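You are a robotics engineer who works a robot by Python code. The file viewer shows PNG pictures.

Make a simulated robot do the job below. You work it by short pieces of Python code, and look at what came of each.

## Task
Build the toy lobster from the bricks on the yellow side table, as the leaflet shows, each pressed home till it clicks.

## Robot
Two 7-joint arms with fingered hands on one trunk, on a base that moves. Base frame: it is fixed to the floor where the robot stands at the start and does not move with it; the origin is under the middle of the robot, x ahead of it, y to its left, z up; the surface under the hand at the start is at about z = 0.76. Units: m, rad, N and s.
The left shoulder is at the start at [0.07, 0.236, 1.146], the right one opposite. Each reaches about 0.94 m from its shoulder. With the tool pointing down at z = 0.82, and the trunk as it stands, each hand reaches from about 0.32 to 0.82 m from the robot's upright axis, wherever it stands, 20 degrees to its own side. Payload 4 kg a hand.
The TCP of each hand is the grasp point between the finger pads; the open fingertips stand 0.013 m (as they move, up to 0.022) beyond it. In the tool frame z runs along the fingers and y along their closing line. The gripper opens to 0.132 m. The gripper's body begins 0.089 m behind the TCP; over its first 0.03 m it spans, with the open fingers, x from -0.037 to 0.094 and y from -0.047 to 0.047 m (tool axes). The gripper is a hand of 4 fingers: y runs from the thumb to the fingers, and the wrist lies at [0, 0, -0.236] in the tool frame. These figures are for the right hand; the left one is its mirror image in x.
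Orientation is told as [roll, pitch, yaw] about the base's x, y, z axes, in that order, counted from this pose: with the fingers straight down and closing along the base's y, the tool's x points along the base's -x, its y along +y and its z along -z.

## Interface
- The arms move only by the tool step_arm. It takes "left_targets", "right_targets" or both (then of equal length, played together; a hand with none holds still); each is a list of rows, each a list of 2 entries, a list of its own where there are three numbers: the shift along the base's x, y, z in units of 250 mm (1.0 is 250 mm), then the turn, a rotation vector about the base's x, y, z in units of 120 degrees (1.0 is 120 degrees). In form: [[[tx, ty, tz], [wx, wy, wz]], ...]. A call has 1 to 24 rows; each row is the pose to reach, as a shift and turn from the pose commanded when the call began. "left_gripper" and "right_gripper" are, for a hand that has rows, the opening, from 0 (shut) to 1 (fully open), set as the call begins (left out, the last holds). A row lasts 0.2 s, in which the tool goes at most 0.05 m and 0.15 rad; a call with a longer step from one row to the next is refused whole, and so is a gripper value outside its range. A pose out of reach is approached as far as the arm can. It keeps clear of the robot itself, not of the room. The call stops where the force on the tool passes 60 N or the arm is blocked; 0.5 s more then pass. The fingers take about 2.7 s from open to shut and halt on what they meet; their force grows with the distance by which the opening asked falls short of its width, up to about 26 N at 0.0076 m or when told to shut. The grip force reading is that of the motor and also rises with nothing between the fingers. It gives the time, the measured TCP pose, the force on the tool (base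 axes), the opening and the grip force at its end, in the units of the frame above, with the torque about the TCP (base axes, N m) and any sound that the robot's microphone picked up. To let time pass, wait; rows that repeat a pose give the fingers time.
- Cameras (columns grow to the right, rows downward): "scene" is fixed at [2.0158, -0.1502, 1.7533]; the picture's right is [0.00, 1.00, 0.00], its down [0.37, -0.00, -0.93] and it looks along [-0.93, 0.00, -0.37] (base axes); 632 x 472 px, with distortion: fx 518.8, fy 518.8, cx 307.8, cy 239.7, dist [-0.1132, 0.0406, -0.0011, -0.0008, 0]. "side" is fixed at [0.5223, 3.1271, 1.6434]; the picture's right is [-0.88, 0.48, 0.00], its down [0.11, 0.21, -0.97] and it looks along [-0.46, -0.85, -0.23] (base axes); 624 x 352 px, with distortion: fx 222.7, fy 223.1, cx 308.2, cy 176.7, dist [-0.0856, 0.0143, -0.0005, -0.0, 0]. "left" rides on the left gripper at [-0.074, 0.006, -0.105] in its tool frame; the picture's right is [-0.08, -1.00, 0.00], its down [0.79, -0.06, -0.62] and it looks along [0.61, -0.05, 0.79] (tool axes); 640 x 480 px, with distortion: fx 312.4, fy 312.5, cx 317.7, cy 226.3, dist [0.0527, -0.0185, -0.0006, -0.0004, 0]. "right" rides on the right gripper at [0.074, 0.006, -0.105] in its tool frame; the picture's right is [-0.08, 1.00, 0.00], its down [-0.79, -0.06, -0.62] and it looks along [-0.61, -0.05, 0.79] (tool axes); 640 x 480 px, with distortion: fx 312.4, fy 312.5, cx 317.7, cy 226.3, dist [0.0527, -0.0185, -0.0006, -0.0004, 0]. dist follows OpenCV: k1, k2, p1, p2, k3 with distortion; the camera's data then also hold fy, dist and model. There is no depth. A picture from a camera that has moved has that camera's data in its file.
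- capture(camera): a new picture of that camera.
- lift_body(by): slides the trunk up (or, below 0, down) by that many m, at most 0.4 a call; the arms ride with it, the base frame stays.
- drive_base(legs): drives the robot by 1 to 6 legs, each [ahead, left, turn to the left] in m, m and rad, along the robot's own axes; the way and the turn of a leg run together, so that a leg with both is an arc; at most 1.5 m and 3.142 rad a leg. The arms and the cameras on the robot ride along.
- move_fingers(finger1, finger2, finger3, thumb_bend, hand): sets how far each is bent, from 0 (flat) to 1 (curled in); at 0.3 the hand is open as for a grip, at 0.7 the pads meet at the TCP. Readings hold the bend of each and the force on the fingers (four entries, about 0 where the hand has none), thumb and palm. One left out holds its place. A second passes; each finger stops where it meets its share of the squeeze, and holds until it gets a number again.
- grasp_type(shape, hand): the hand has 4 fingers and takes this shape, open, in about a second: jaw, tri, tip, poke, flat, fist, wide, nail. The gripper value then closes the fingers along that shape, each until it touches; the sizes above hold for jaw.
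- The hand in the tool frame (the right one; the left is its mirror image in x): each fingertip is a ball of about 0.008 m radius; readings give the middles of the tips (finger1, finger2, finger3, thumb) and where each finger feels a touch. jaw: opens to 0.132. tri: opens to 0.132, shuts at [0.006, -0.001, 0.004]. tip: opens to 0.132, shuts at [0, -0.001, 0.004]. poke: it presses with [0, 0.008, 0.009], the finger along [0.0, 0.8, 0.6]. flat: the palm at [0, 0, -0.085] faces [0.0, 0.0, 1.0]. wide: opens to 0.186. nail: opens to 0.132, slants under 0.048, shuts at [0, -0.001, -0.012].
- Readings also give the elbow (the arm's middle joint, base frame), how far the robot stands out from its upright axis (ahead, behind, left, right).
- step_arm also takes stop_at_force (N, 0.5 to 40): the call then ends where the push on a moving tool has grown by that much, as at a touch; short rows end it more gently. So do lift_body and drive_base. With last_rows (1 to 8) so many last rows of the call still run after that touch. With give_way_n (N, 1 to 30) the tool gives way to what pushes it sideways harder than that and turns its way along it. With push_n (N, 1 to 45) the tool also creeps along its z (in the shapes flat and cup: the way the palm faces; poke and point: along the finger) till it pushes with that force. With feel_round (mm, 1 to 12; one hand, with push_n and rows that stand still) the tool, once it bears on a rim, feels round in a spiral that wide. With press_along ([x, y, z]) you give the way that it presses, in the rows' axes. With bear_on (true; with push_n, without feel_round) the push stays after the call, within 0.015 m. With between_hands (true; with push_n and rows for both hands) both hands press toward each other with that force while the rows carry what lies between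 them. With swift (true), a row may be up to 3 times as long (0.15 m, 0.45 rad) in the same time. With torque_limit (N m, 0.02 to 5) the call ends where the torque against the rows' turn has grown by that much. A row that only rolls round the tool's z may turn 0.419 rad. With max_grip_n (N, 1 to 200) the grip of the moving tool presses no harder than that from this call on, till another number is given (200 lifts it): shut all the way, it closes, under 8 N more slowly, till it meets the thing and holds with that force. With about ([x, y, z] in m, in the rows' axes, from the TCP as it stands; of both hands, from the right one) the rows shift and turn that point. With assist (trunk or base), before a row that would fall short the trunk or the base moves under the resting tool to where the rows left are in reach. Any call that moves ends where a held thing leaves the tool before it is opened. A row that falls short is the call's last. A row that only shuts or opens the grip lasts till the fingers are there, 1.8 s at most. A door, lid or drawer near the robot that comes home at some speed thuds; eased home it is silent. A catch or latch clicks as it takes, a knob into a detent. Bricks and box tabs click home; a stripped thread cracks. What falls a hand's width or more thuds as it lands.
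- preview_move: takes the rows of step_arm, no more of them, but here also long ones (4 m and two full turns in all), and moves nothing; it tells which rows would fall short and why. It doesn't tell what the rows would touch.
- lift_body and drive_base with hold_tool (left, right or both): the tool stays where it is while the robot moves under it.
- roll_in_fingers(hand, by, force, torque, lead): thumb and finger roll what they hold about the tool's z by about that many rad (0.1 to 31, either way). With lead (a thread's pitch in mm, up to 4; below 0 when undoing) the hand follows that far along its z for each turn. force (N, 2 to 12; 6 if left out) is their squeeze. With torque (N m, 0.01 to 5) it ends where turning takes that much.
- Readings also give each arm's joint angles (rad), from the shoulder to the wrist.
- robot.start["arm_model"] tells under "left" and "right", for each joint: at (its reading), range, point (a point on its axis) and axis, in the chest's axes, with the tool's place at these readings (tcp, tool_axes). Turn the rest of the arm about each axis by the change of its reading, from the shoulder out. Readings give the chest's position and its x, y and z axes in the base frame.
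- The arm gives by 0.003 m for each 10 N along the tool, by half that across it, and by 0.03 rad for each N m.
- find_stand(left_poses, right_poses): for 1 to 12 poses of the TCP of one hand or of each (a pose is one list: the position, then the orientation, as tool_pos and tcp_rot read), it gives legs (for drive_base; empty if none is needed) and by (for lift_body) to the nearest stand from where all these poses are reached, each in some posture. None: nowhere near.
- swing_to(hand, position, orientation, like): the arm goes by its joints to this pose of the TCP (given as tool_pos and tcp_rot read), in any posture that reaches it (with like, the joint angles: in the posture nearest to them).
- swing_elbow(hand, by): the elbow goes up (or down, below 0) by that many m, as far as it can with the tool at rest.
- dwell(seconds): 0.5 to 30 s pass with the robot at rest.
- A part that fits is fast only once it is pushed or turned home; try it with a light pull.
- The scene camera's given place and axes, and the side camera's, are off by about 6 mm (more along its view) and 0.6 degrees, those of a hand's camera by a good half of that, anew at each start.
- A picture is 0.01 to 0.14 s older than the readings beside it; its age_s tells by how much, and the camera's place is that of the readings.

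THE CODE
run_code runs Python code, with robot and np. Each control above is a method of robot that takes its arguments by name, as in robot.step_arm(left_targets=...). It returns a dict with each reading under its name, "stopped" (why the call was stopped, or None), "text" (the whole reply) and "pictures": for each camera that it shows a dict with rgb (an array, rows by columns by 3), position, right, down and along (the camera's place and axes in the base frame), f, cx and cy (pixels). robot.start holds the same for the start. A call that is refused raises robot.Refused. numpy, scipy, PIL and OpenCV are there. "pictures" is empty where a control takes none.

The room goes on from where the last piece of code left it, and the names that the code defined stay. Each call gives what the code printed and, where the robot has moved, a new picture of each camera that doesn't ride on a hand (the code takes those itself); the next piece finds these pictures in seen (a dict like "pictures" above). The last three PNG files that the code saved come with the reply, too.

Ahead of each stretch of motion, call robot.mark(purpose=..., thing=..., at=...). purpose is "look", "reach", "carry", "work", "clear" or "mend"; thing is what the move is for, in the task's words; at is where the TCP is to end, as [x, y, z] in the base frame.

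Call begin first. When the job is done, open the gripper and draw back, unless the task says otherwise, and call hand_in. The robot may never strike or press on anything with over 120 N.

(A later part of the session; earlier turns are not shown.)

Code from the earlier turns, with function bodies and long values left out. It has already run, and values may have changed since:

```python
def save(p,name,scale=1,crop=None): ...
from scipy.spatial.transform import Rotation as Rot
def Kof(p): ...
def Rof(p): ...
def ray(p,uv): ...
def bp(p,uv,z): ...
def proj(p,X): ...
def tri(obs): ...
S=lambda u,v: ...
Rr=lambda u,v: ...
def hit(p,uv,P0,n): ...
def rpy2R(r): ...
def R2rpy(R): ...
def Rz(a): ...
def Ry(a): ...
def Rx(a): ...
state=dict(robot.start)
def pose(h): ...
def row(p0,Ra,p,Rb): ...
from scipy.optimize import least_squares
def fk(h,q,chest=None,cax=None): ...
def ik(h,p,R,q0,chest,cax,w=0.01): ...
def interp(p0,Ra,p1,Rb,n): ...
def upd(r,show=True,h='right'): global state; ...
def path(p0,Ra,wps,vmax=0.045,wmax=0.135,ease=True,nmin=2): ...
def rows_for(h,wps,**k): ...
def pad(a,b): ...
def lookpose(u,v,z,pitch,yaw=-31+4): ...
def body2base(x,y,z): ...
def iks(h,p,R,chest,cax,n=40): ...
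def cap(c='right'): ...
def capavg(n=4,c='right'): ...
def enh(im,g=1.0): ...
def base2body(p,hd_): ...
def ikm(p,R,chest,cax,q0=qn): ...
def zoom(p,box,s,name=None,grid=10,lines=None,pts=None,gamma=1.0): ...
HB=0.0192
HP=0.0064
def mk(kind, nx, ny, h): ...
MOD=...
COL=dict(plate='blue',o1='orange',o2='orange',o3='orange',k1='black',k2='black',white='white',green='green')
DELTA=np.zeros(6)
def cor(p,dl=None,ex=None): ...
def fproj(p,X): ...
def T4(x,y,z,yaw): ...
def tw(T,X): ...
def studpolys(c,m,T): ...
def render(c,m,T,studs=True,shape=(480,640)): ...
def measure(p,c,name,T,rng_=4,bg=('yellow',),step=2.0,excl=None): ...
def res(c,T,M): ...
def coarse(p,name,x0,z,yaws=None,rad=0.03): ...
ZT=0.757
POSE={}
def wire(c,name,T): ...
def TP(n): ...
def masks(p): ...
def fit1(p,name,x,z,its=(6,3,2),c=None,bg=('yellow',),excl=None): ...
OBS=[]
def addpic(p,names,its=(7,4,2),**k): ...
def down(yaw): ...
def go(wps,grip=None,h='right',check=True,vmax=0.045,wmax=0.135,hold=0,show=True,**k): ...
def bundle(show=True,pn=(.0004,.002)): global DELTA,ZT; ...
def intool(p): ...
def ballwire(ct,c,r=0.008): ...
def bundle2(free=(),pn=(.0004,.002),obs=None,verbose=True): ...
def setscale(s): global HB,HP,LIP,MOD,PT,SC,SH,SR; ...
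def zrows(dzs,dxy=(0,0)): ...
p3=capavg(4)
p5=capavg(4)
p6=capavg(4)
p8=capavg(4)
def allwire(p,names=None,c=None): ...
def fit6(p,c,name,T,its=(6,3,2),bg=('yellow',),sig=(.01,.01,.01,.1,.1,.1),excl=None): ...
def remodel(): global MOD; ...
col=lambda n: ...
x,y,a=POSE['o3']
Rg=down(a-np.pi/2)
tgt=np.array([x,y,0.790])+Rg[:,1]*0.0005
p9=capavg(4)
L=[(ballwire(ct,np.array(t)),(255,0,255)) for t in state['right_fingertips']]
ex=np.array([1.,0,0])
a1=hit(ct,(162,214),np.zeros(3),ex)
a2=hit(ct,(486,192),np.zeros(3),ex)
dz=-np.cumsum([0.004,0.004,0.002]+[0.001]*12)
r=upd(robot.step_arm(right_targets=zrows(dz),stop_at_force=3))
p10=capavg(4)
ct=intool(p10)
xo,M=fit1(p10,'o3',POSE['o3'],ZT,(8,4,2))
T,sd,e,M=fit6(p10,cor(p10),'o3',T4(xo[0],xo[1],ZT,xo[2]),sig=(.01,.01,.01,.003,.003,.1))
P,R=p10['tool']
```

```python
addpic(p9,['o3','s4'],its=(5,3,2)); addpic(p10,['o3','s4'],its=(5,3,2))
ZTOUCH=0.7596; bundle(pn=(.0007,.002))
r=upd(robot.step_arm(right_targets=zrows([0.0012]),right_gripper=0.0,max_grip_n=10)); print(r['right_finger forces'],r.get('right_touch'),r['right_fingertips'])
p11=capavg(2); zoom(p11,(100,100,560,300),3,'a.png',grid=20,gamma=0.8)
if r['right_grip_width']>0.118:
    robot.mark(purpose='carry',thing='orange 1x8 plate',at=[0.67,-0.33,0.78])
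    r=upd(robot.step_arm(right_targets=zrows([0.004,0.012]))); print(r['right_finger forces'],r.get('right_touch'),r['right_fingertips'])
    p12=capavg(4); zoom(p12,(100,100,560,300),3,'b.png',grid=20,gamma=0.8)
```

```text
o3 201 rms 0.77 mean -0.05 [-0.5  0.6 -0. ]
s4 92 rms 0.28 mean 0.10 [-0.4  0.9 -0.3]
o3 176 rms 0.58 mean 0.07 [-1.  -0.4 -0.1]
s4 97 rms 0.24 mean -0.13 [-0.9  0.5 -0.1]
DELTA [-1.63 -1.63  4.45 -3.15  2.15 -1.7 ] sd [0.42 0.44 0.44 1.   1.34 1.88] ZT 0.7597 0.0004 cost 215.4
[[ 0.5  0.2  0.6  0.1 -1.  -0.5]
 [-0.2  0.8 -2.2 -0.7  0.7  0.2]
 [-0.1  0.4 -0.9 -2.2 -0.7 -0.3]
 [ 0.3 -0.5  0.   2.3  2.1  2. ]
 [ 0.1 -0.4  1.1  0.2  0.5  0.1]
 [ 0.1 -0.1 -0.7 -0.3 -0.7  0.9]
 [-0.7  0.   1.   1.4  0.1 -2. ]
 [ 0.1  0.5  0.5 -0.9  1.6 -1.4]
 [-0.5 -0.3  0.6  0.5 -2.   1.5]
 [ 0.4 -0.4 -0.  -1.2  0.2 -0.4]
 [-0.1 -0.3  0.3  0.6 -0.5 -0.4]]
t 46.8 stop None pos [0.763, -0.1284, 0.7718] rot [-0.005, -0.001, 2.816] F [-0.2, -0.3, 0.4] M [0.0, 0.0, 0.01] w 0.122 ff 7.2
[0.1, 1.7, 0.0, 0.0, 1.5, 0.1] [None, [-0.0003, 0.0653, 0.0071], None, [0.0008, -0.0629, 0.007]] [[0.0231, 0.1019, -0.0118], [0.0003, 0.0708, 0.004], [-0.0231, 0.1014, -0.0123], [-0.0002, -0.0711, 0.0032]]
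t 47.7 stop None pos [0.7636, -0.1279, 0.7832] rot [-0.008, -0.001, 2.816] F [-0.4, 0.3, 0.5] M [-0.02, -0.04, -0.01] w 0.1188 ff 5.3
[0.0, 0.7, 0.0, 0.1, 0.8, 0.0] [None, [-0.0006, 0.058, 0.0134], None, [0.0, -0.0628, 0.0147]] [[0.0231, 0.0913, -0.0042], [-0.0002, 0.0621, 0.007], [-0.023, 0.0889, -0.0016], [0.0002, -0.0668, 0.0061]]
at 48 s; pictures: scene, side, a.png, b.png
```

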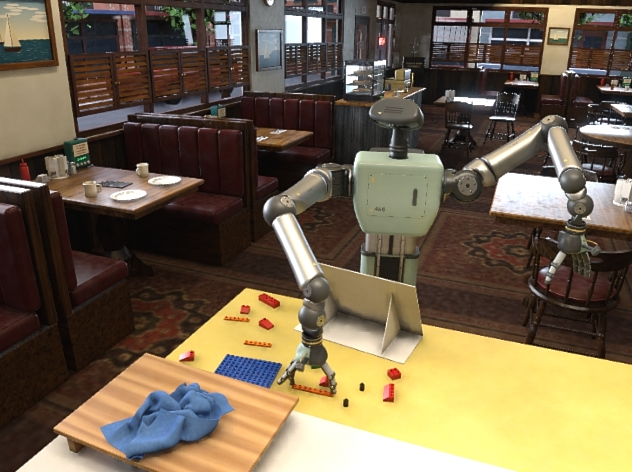

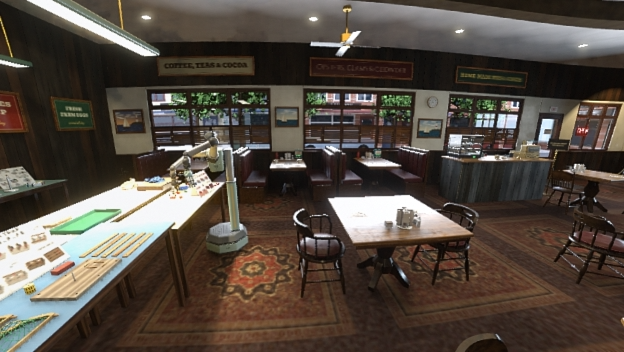

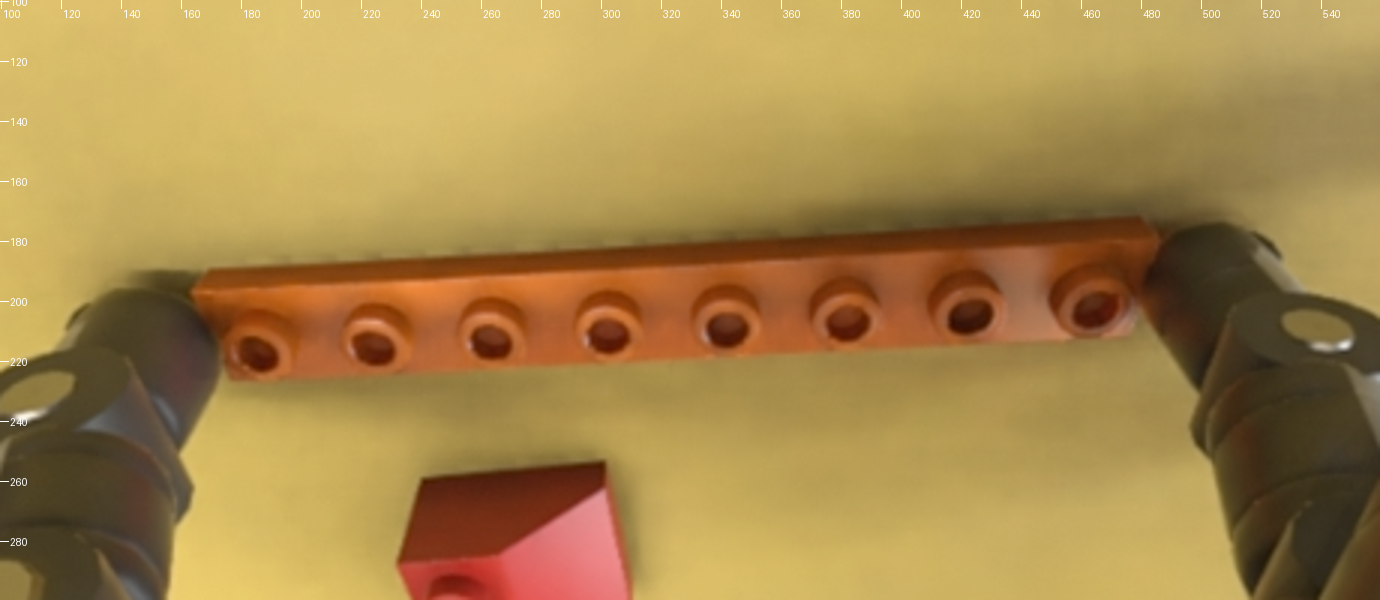

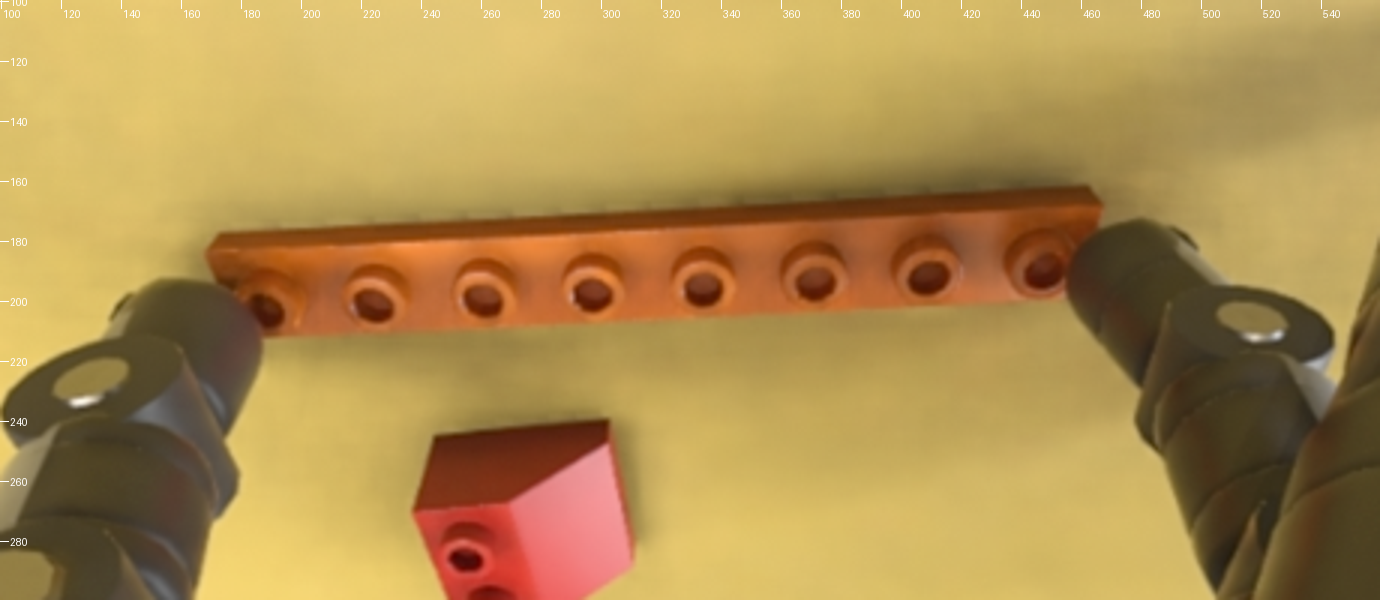

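```python
POSE['o3_1']=POSE['o3'].copy(); OBS[:]=[(p,'o3_1' if n=='o3' else n,M) for p,n,M in OBS]
xo,M=fit1(p12,'o3',POSE['o3'],ZT,(10,6,3,2)); P,R=p12['tool']; d=R.T@(np.r_[xo[:2],ZT]-P); print(d,np.degrees(xo[2]))
POSE['o3']=xo
robot.mark(purpose='mend',thing='orange 1x8 plate',at=[xo[0],xo[1],0.770])
sh=R[:,0]*d[0]+R[:,1]*(d[1]+0.0008)
r=upd(robot.step_arm(right_targets=zrows([0.0,0.0],sh[:2]),right_gripper=1.0))
pp=capavg(2); xo,M=fit1(pp,'o3',POSE['o3'],ZT,(6,3,2)); P,R=pp['tool']; print(R.T@(np.r_[xo[:2],ZT]-P))
r=upd(robot.step_arm(right_targets=zrows(-np.cumsum([0.004,0.003,0.002]+[0.001]*8)),stop_at_force=3)); print(r['right_finger forces'],r.get('right_touch'))
p13=capavg(2); zoom(p13,(100,100,560,300),3,'a.png',grid=20,gamma=0.8)
```

```text
[-0.0007 -0.0024  0.0235] 250.7525403175512
t 48.6 stop None pos [0.7638, -0.126, 0.7849] rot [-0.008, -0.001, 2.816] F [-0.2, -0.5, -0.1] M [-0.01, 0.03, -0.02] w 0.1318 ff 0.1
[ 0.0005 -0.0011  0.0252]
t 50.8 stop stopped in row 9 (right hand): the force on the tool changed by as much as was asked; the commanded pose now lies on the row's line, as far along as the tool got pos [0.763, -0.1262, 0.7723] rot [-0.005, 0.0, 2.816] F [-0.1, 0.4, 1.4] M [-0.02, 0.0, -0.01] w 0.1296 ff 0.0
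[0.0, 0.6, 0.1, 0.0, 0.2, 0.1] [None, [0.0011, 0.0741, 0.0117], None, None]
at 51 s; pictures: scene, side, a.png
```

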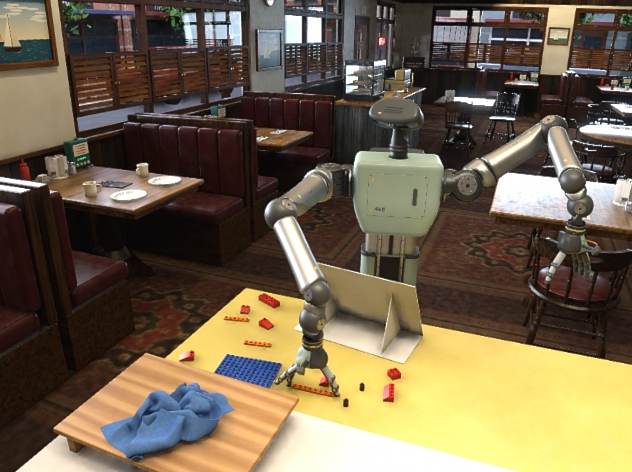

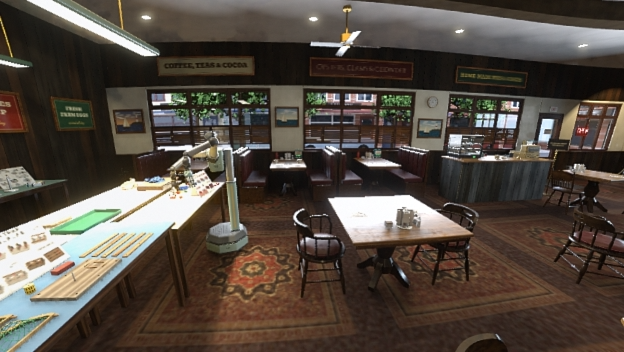

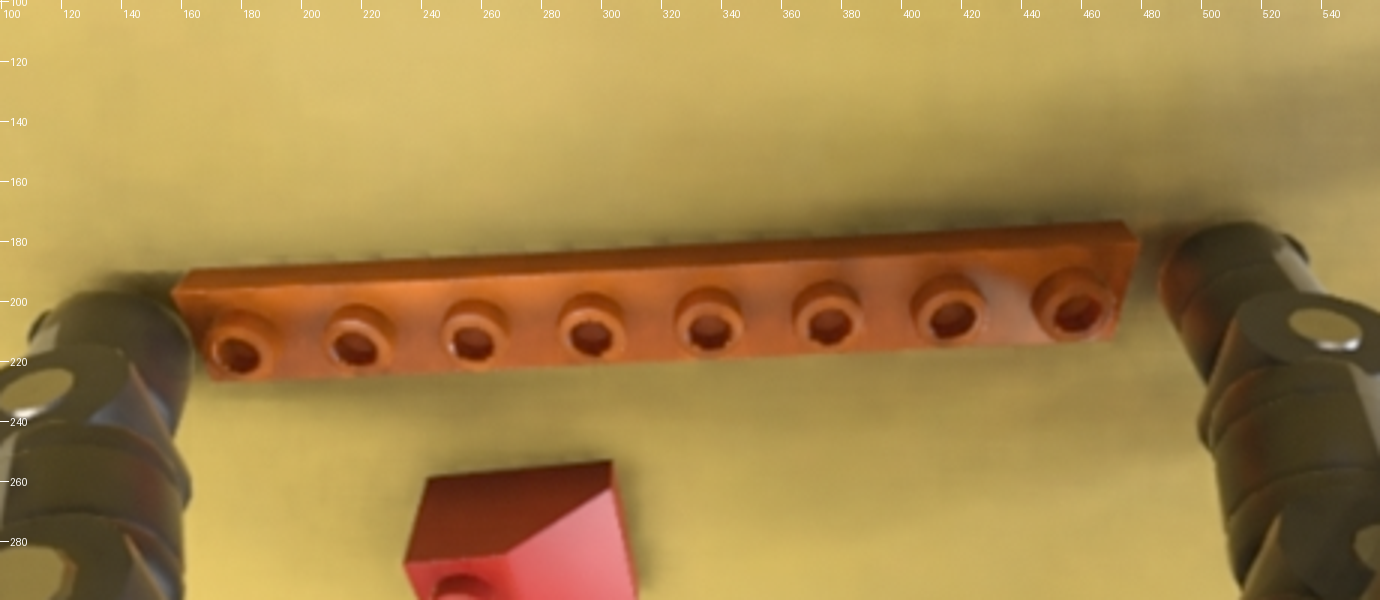

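```python
r=upd(robot.step_arm(right_targets=zrows([-0.001,-0.0018,-0.0018,-0.0018,-0.0018]),right_gripper=0.0,max_grip_n=200)); print(r['right_finger forces'],r.get('right_touch'),r['right_fingertips'],r['right_bend'])
p14=capavg(2); zoom(p14,(100,100,560,300),3,'a.png',grid=20,gamma=0.8)
```

```text
t 52.3 stop None pos [0.7633, -0.1277, 0.7761] rot [-0.001, 0.003, 2.816] F [-2.7, -0.8, 12.1] M [-0.06, 0.02, 0.02] w 0.1192 ff 5.0
[0.0, 11.4, 0.0, 0.0, 9.7, 0.1] [None, [-0.0006, 0.063, 0.0093], None, [-0.0002, -0.0646, 0.0094]] [[0.0232, 0.0872, -0.0015], [-0.0001, 0.0672, 0.0069], [-0.0234, 0.0923, -0.0033], [0.0004, -0.0695, 0.0038]] [0.18, 0.34, 0.12, 0.34]
at 52 s; pictures: scene, side, a.png
```

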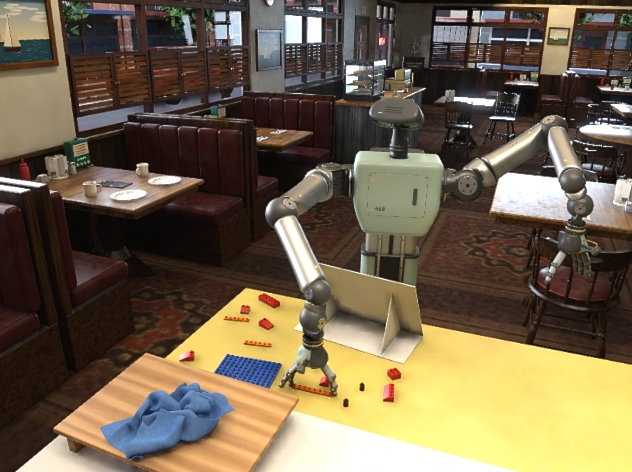

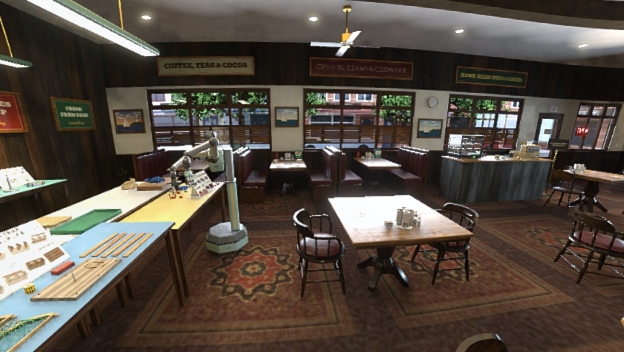

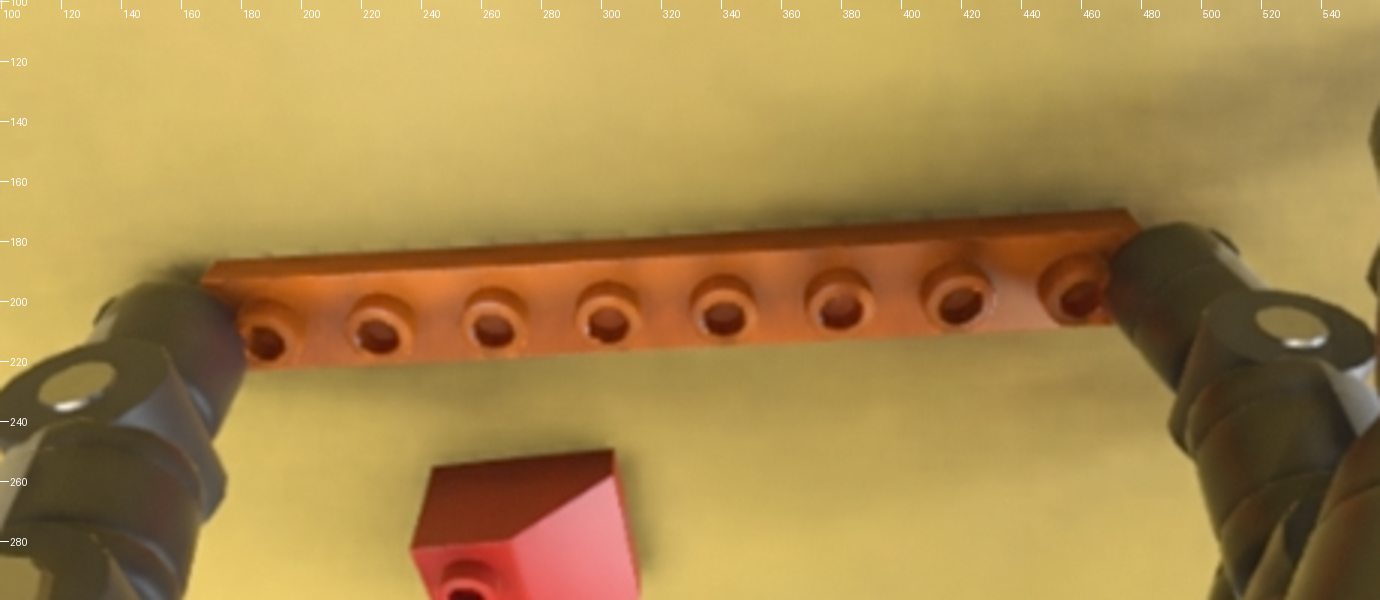

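```python
P,R=pose('right'); x,y,a=POSE['o3']
robot.mark(purpose='mend',thing='orange 1x8 plate',at=[x,y,0.825])
r=upd(robot.step_arm(right_targets=zrows([0.001,0.003,0.006]),right_gripper=1.0))
P,R=pose('right')
r=go([(P+[0,0,0.04],R),(np.array([x,y,0.825]),down(a-np.pi))],vmax=0.02,wmax=0.14)
r=upd(robot.grasp_type(shape='nail',hand='right')); print(r['right_fingertips'],r['right_bend'])
r=upd(robot.step_arm(right_targets=zrows([0.0]),right_gripper=0.026/0.132)); print(r['right_fingertips'],r['right_bend'])
p15=capavg(4); ct=intool(p15)
xo,M=fit1(p15,'o3',POSE['o3'],ZT,(10,6,3,2)); print(xo,POSE['o3'])
L=[(ballwire(ct,np.array(t)),(255,0,255)) for t in state['right_fingertips']]
zoom(p15,(0,0,640,480),2,'a.png',lines=allwire(p15)+L,grid=40)
zoom(seen['scene'],(250,290,380,410),8,'b.png',grid=0) if False else None
sc=cap('scene'); zoom(sc,(250,290,380,410),8,'b.png',grid=0)
```

```text
t 53.4 stop None pos [0.7624, -0.1263, 0.7764] rot [-0.003, 0.001, 2.816] F [-0.3, -0.1, -0.3] M [-0.03, 0.03, 0.0] w 0.1314 ff 0.0
t 56.8 stop None pos [0.7642, -0.125, 0.8247] rot [-0.003, 0.009, 1.236] F [0.3, 0.1, -0.4] M [-0.05, 0.0, 0.0] w 0.1315 ff 0.0
t 57.7 stop None pos [0.7643, -0.1249, 0.8249] rot [-0.003, 0.009, 1.238] F [0.4, 0.5, 0.1] M [-0.01, 0.03, 0.01] w 0.1315 ff 0.0
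[[0.0234, 0.1005, -0.0106], [0.0005, 0.0745, 0.0045], [-0.023, 0.1034, -0.0122], [0.0003, -0.0753, 0.004]] [0.01, 0.3, 0.01, 0.3]
t 60.6 stop None pos [0.7643, -0.1249, 0.8248] rot [-0.003, 0.009, 1.238] F [-0.1, -0.7, 0.2] M [-0.02, 0.0, 0.01] w 0.0265 ff 0.1
[[0.0221, 0.1011, -0.0108], [0.0004, 0.0203, -0.0107], [-0.0226, 0.1001, -0.0089], [0.001, -0.0236, -0.0125]] [0.02, 0.68, 0.03, 0.51]
[ 0.7616 -0.1236  4.3733] [ 0.7638 -0.1252  4.3765]
at 61 s; pictures: scene, side, a.png, b.png
```

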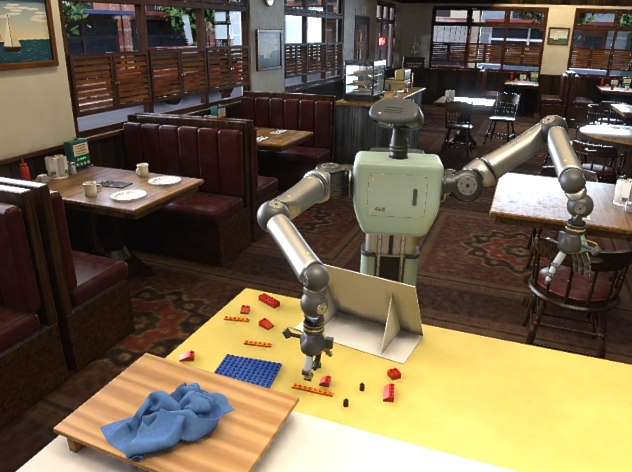

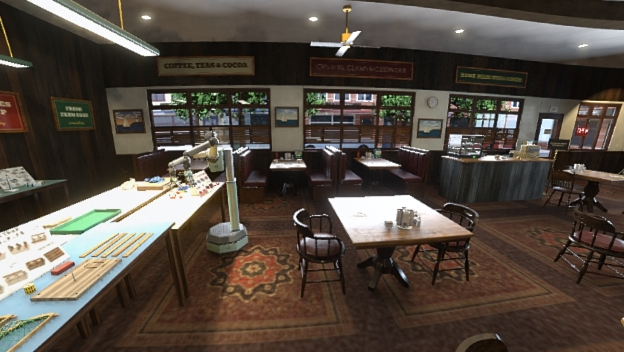

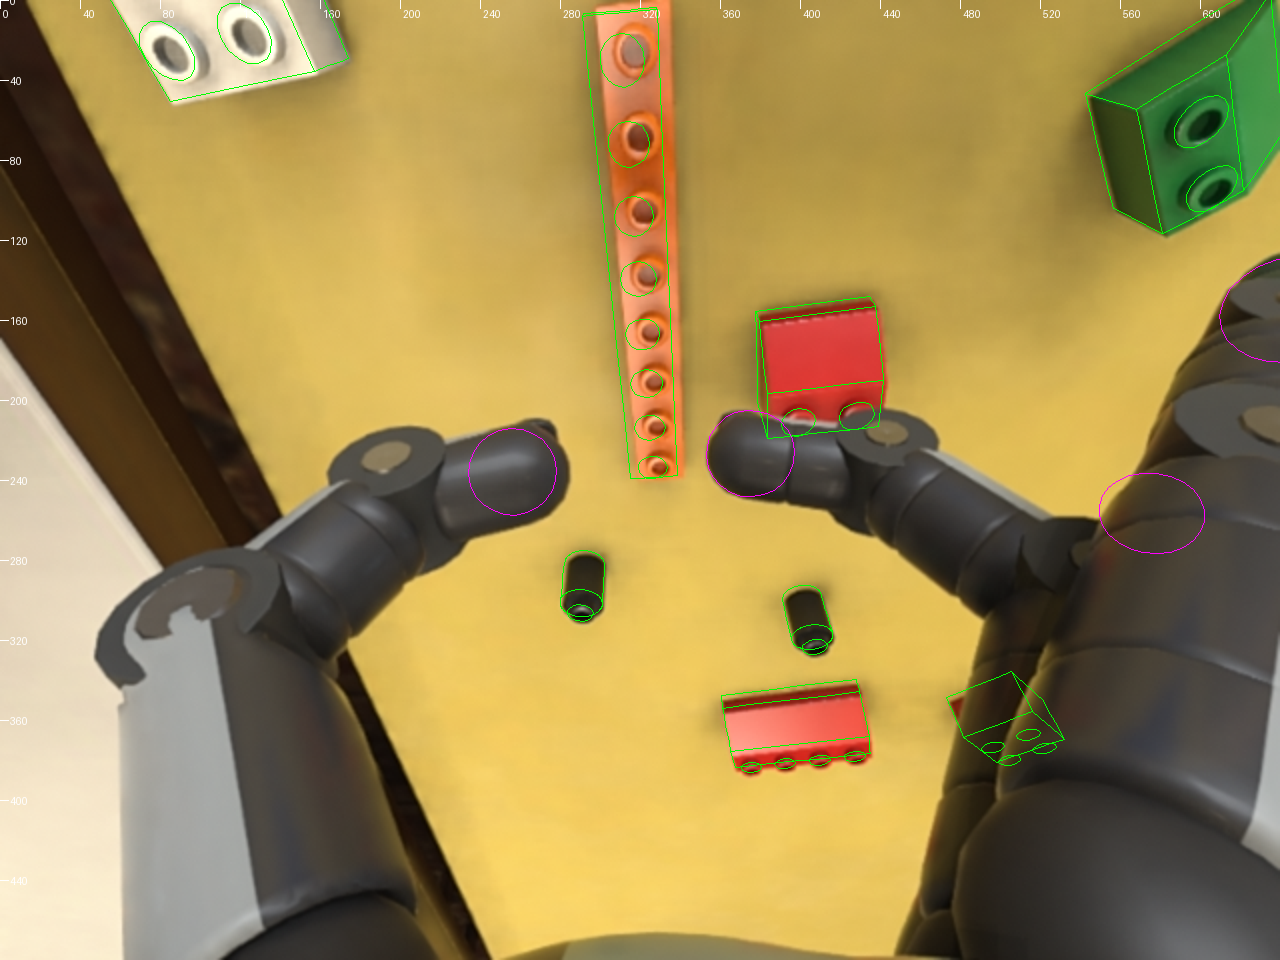

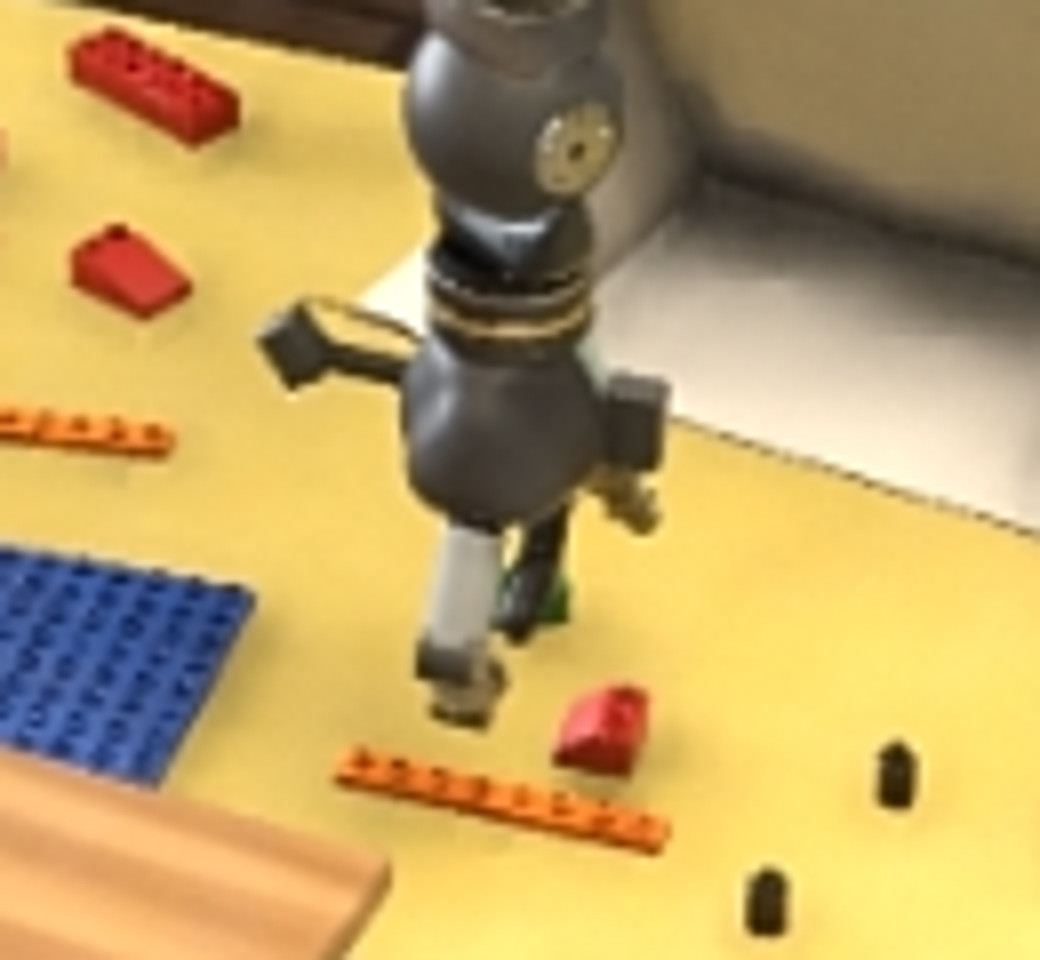

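```python
POSE['o3']=xo; addpic(p15,['green','s4','white','k1','k2','s5'],its=(4,3,2))
x,y,a=xo; Rg=down(a-np.pi)
for n in ['green','s4']:
    V=(tw(TP(n),MOD[n]['V'])-[x,y,ZT])@Rg; print(n); print(V[np.abs(V[:,2])<1e-4].round(4))
for nm,uv,xx in [('f cap1',(443,216),0.010),('t cap1',(193,228),0.011),('t cap2',(100,298),0.012),('f in',(353,227),0),('t in',(285,236),0),('t nail',(274,212),0.004),('f nail',(362,207),0.004)]:
    print(nm,hit(ct,uv,np.array([xx,0,0]),np.array([1.,0,0])))
zoom(p15,(150,185,480,290),5,'a.png',grid=20,gamma=0.6)
```

```text
green 95 rms 0.12 mean 0.03 [-0.8  1.2  0.1]
s4 67 rms 0.36 mean -0.01 [-0.5  1.1 -0.2]
white 73 rms 0.21 mean -0.10 [-0.1  0.6  0.1]
k1 37 rms 0.12 mean 0.02 [ 0.   2.2 14.3]
k2 35 rms 0.09 mean 0.01 [  0.2   1.6 -13.1]
s5 60 rms 0.37 mean -0.19 [ 0.3  3.5 -0. ]
green
[[0.0134 0.1185 0.    ]
 [0.03   0.1453 0.    ]
 [0.0402 0.102  0.    ]
 [0.0568 0.1287 0.    ]]
s4
[[-0.0371  0.0635  0.    ]
 [-0.0057  0.0614  0.    ]
 [-0.0392  0.0321  0.    ]
 [-0.0078  0.03    0.    ]]
f cap1 [ 0.01    0.0407 -0.0192]
t cap1 [ 0.011  -0.0421 -0.0185]
t cap2 [ 0.012  -0.057  -0.0475]
f in [ 0.      0.0124 -0.0097]
t in [ 0.     -0.0131 -0.0125]
t nail [ 0.004  -0.0176 -0.0023]
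f nail [ 0.004   0.0165 -0.0028]
at 61 s; pictures: a.png
```

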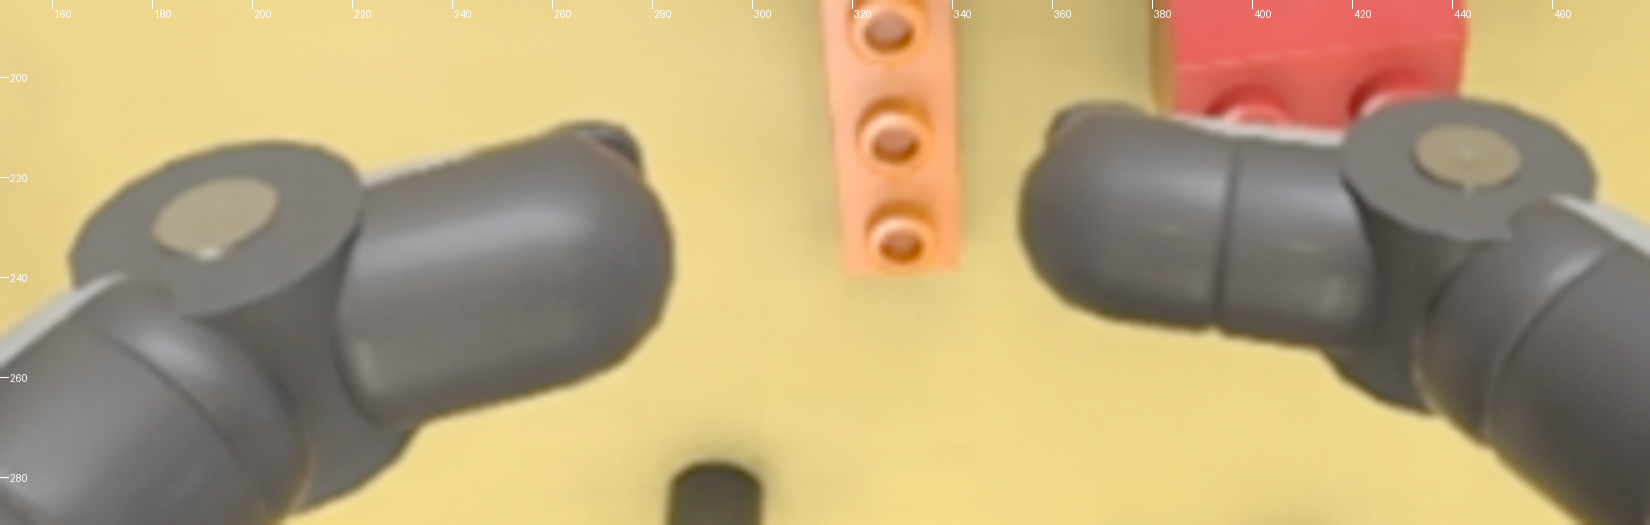

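```python
tgt=np.array([x,y,ZT+0.008])+Rg[:,0]*0.004-Rg[:,1]*0.0018
robot.mark(purpose='reach',thing='orange 1x8 plate',at=[tgt[0],tgt[1],0.76])
r=go([(tgt+[0,0,0.025],Rg),(tgt,Rg)],vmax=0.012,stop_at_force=4); print(tgt,r['right_finger forces'])
if r['stopped'] is None:
    r=upd(robot.step_arm(right_targets=zrows(-np.arange(1,14)*0.001),stop_at_force=3)); print(r['right_finger forces'],r.get('right_touch'))
p16=capavg(2); zoom(p16,(100,20,560,380),3,'a.png',grid=20,gamma=0.8,lines=allwire(p16))
```

```text
t 63.3 stop None pos [0.7617, -0.1289, 0.7685] rot [0.011, -0.008, 1.227] F [0.9, 0.1, 1.6] M [0.02, 0.18, 0.02] w 0.0265 ff 0.1
[ 0.7619 -0.128   0.7677] [1.5, 0.0, 0.0, 0.0, 0.0, 0.1]
t 65.4 stop stopped in row 8 (right hand): the force on the tool changed by as much as was asked; the commanded pose now lies on the row's line, as far along as the tool got pos [0.762, -0.1281, 0.7617] rot [0.018, -0.005, 1.226] F [-1.0, 0.2, 1.7] M [0.03, 0.21, -0.03] w 0.0264 ff 0.0
[1.8, 0.0, 0.0, 0.0, 0.0, 0.0] [[0.0253, 0.1135, -0.0152], None, None, None]
at 66 s; pictures: scene, side, a.png
```

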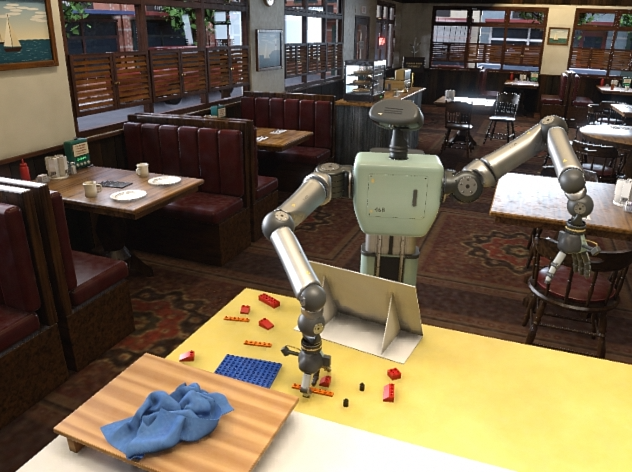

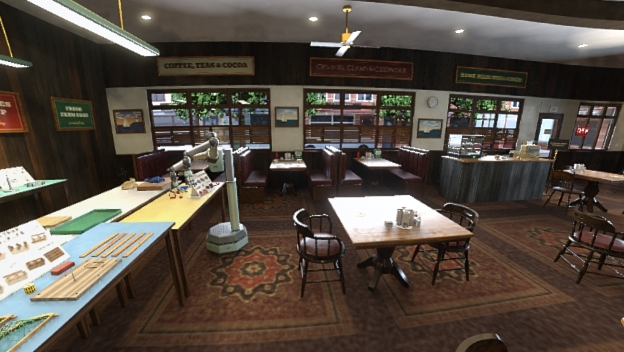

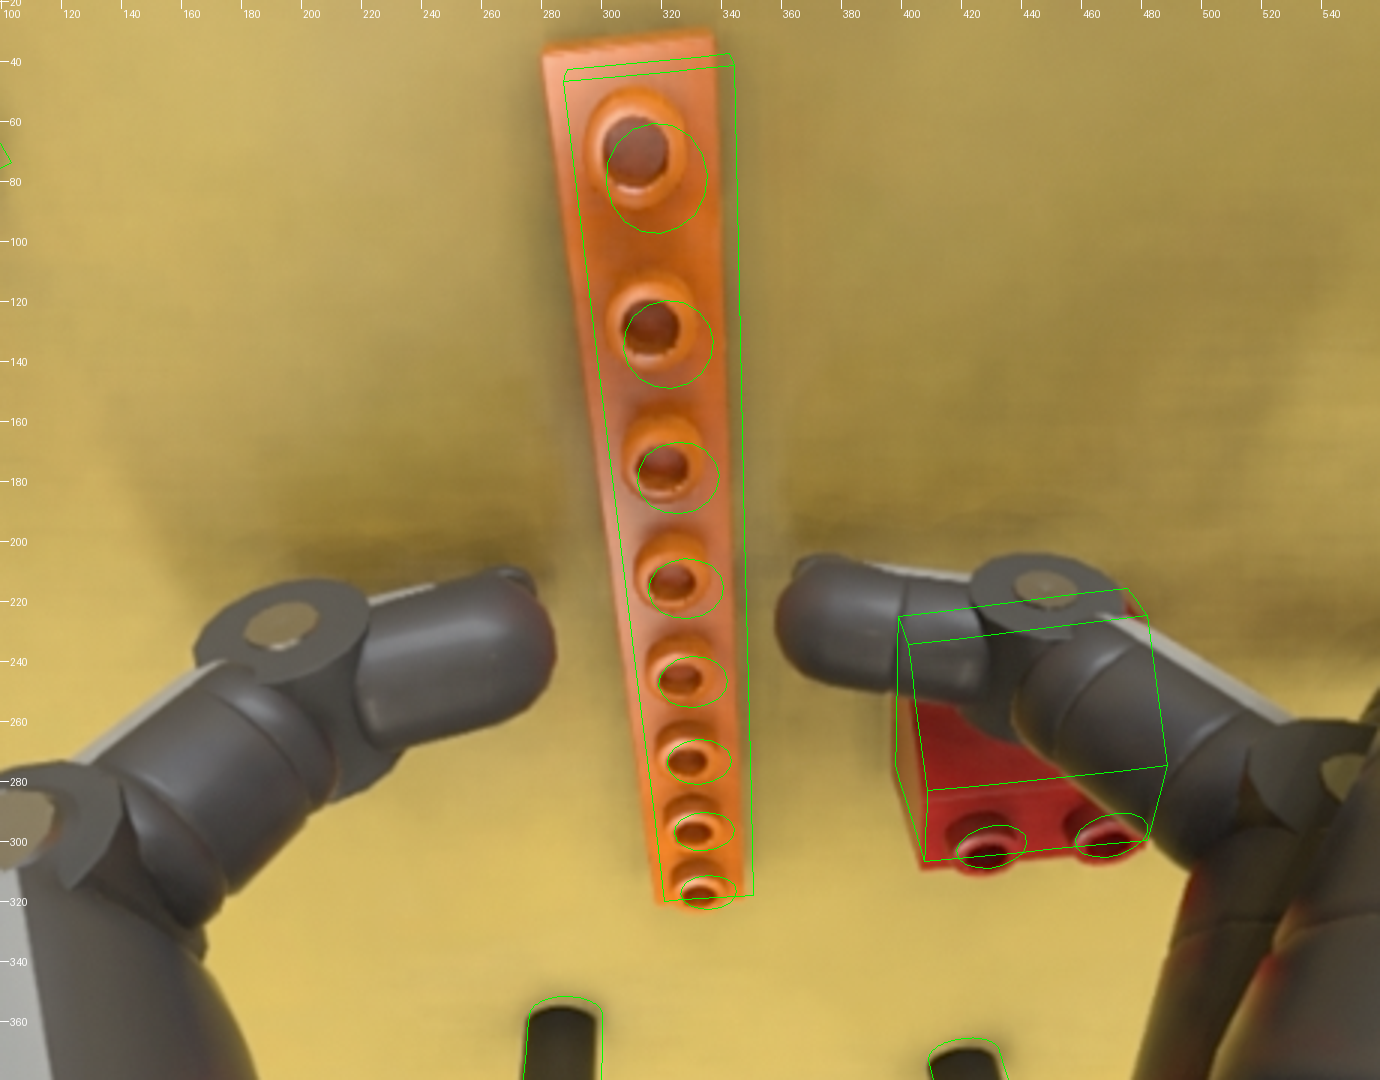

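```python
print(state['right_fingertips'],state['right_bend'])
sc=capavg(3,'scene'); zoom(sc,(270,320,370,410),10,'b.png',grid=0)
zoom(p16,(0,0,640,480),2,'a.png',grid=40,gamma=0.8,lines=allwire(p16))
xo,M=fit1(p16,'o3',POSE['o3'],ZT,(10,6,3,2)); T,sd,e,M=fit6(p16,cor(p16),'o3',T4(xo[0],xo[1],ZT,xo[2]),sig=(.01,.01,.01,.02,.02,.1)); P,R=p16['tool']; print(R.T@(T[1]-P),T[1],Rot.from_matrix(T[0]).as_euler('xyz'),sd)
```

```text
[[0.0229, 0.1054, -0.0152], [0.0003, 0.0213, -0.011], [-0.0225, 0.1004, -0.01], [0.001, -0.0236, -0.0125]] [0.0, 0.67, 0.02, 0.51]
[-0.0016  0.0002  0.0007] [ 0.7624 -0.1265  0.761 ] [ 0.0022  0.0045 -1.9094] [0.0001 0.0001 0.0003 0.0083 0.0183 0.0006]
at 66 s; pictures: b.png, a.png
```

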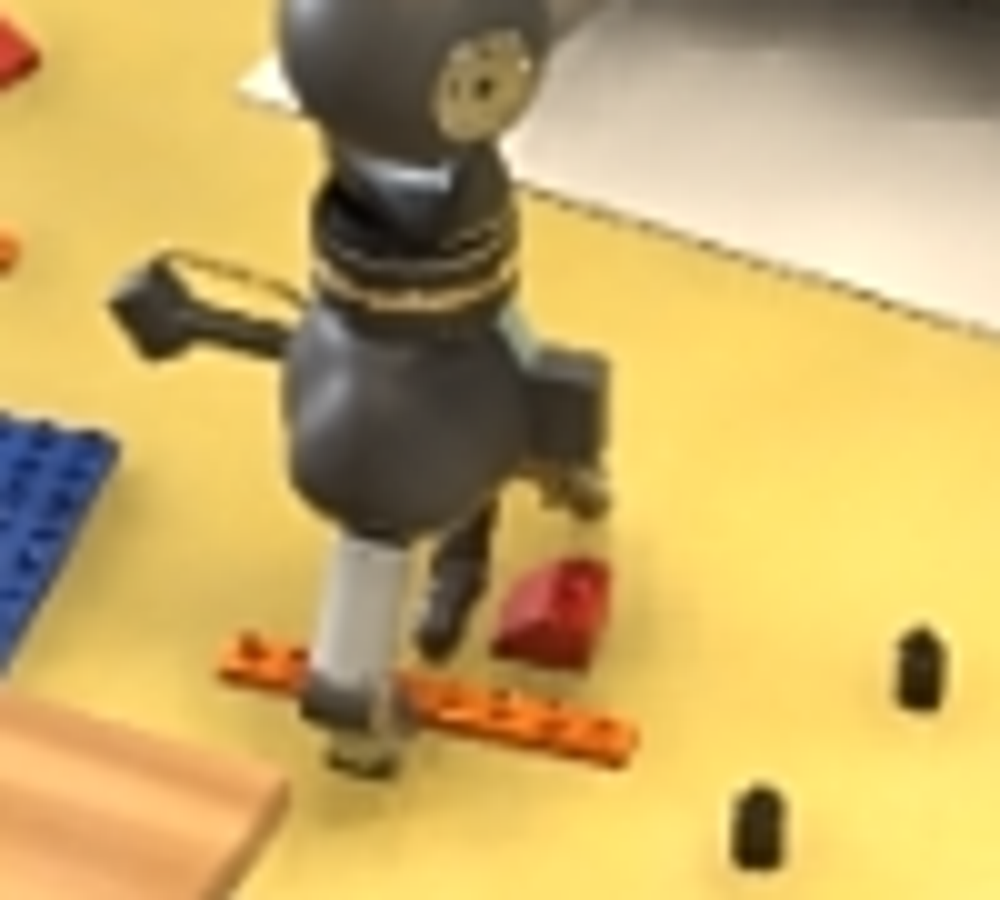

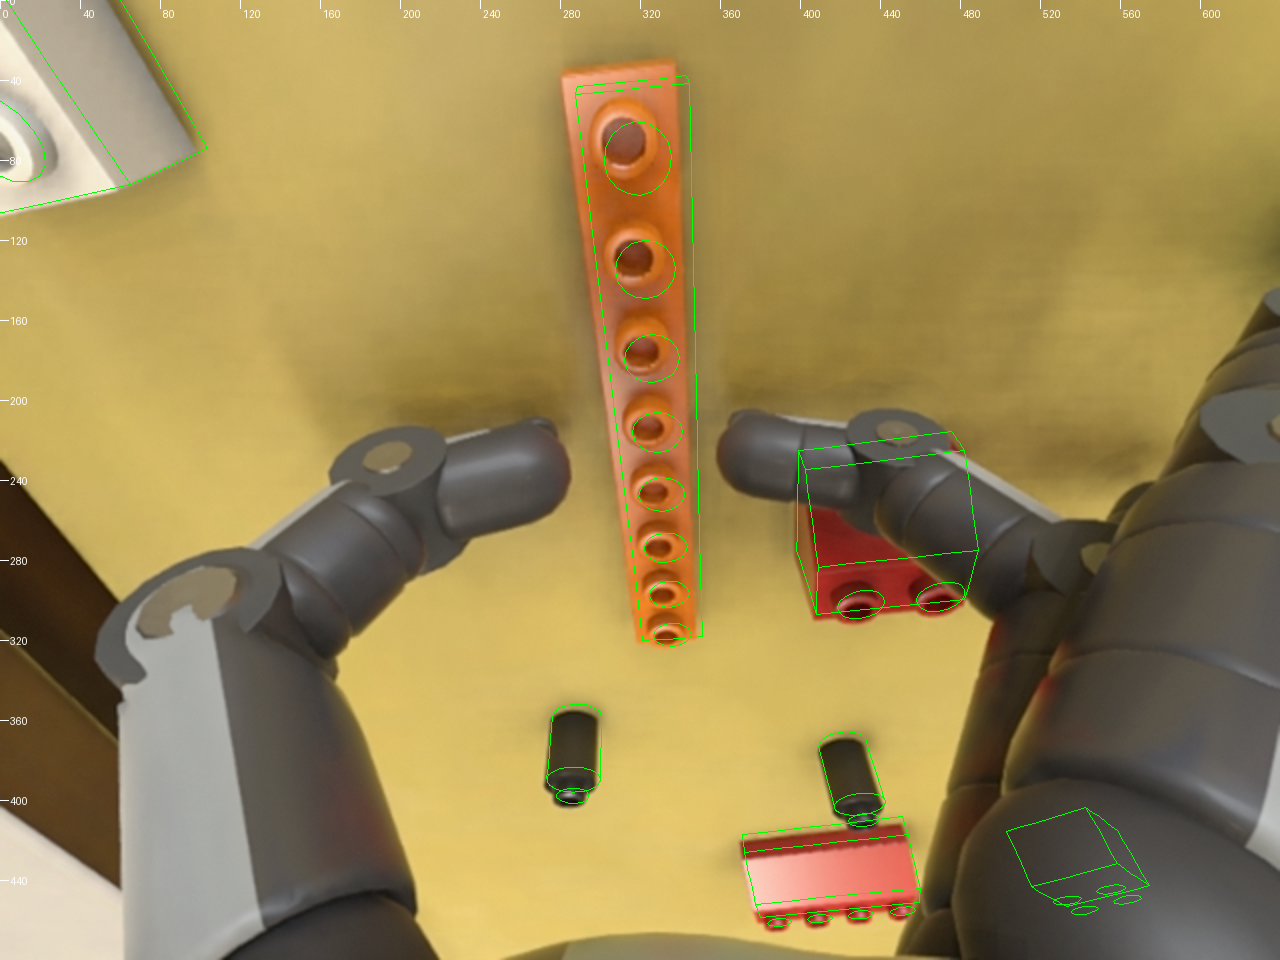

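```python
r=upd(robot.step_arm(right_targets=zrows([0.0]*4),right_gripper=0.0,max_grip_n=5,push_n=4.5)); print(r['right_finger forces'],r.get('right_touch'),r['right_fingertips'],r['right_bend'])
p17=capavg(2); zoom(p17,(200,20,480,340),4,'a.png',grid=20,gamma=0.8)
robot.mark(purpose='carry',thing='orange 1x8 plate',at=[0.67,-0.31,0.772])
r=upd(robot.step_arm(right_targets=zrows([0.005,0.012]))); print(r['right_finger forces'],r.get('right_touch'),r['right_fingertips'],r['right_bend'])
p18=capavg(4); zoom(p18,(200,20,480,340),4,'b.png',grid=20,gamma=0.8)
```

```text
t 67.6 stop None pos [0.7606, -0.1286, 0.7632] rot [0.024, -0.004, 1.227] F [-0.4, -0.4, 4.9] M [0.04, 0.57, 0.05] w 0.0028 ff 5.1
[4.9, 4.2, 0.1, 0.0, 4.3, 0.0] [[0.0273, 0.1134, -0.0134], [0.0049, 0.0021, -0.0039], None, [0.0043, -0.0074, -0.0038]] [[0.023, 0.1042, -0.0136], [0.0001, 0.0084, -0.0118], [-0.0235, 0.0918, -0.0032], [-0.0002, -0.0128, -0.0132]] [0.0, 0.75, 0.12, 0.89]
t 68.5 stop None pos [0.7614, -0.1294, 0.7742] rot [0.01, -0.007, 1.226] F [-0.3, 0.7, -0.5] M [0.0, 0.0, 0.02] w 0.0028 ff 4.7
[0.0, 4.2, 0.0, 0.1, 4.4, 0.0] [None, [0.0055, 0.0028, -0.0037], None, [0.0046, -0.0071, -0.0034]] [[0.0232, 0.0946, -0.0042], [0.0001, 0.0084, -0.0118], [-0.0235, 0.0918, -0.0032], [-0.0002, -0.0128, -0.0132]] [0.1, 0.75, 0.12, 0.89]
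at 68 s; pictures: scene, side, a.png, b.png
```

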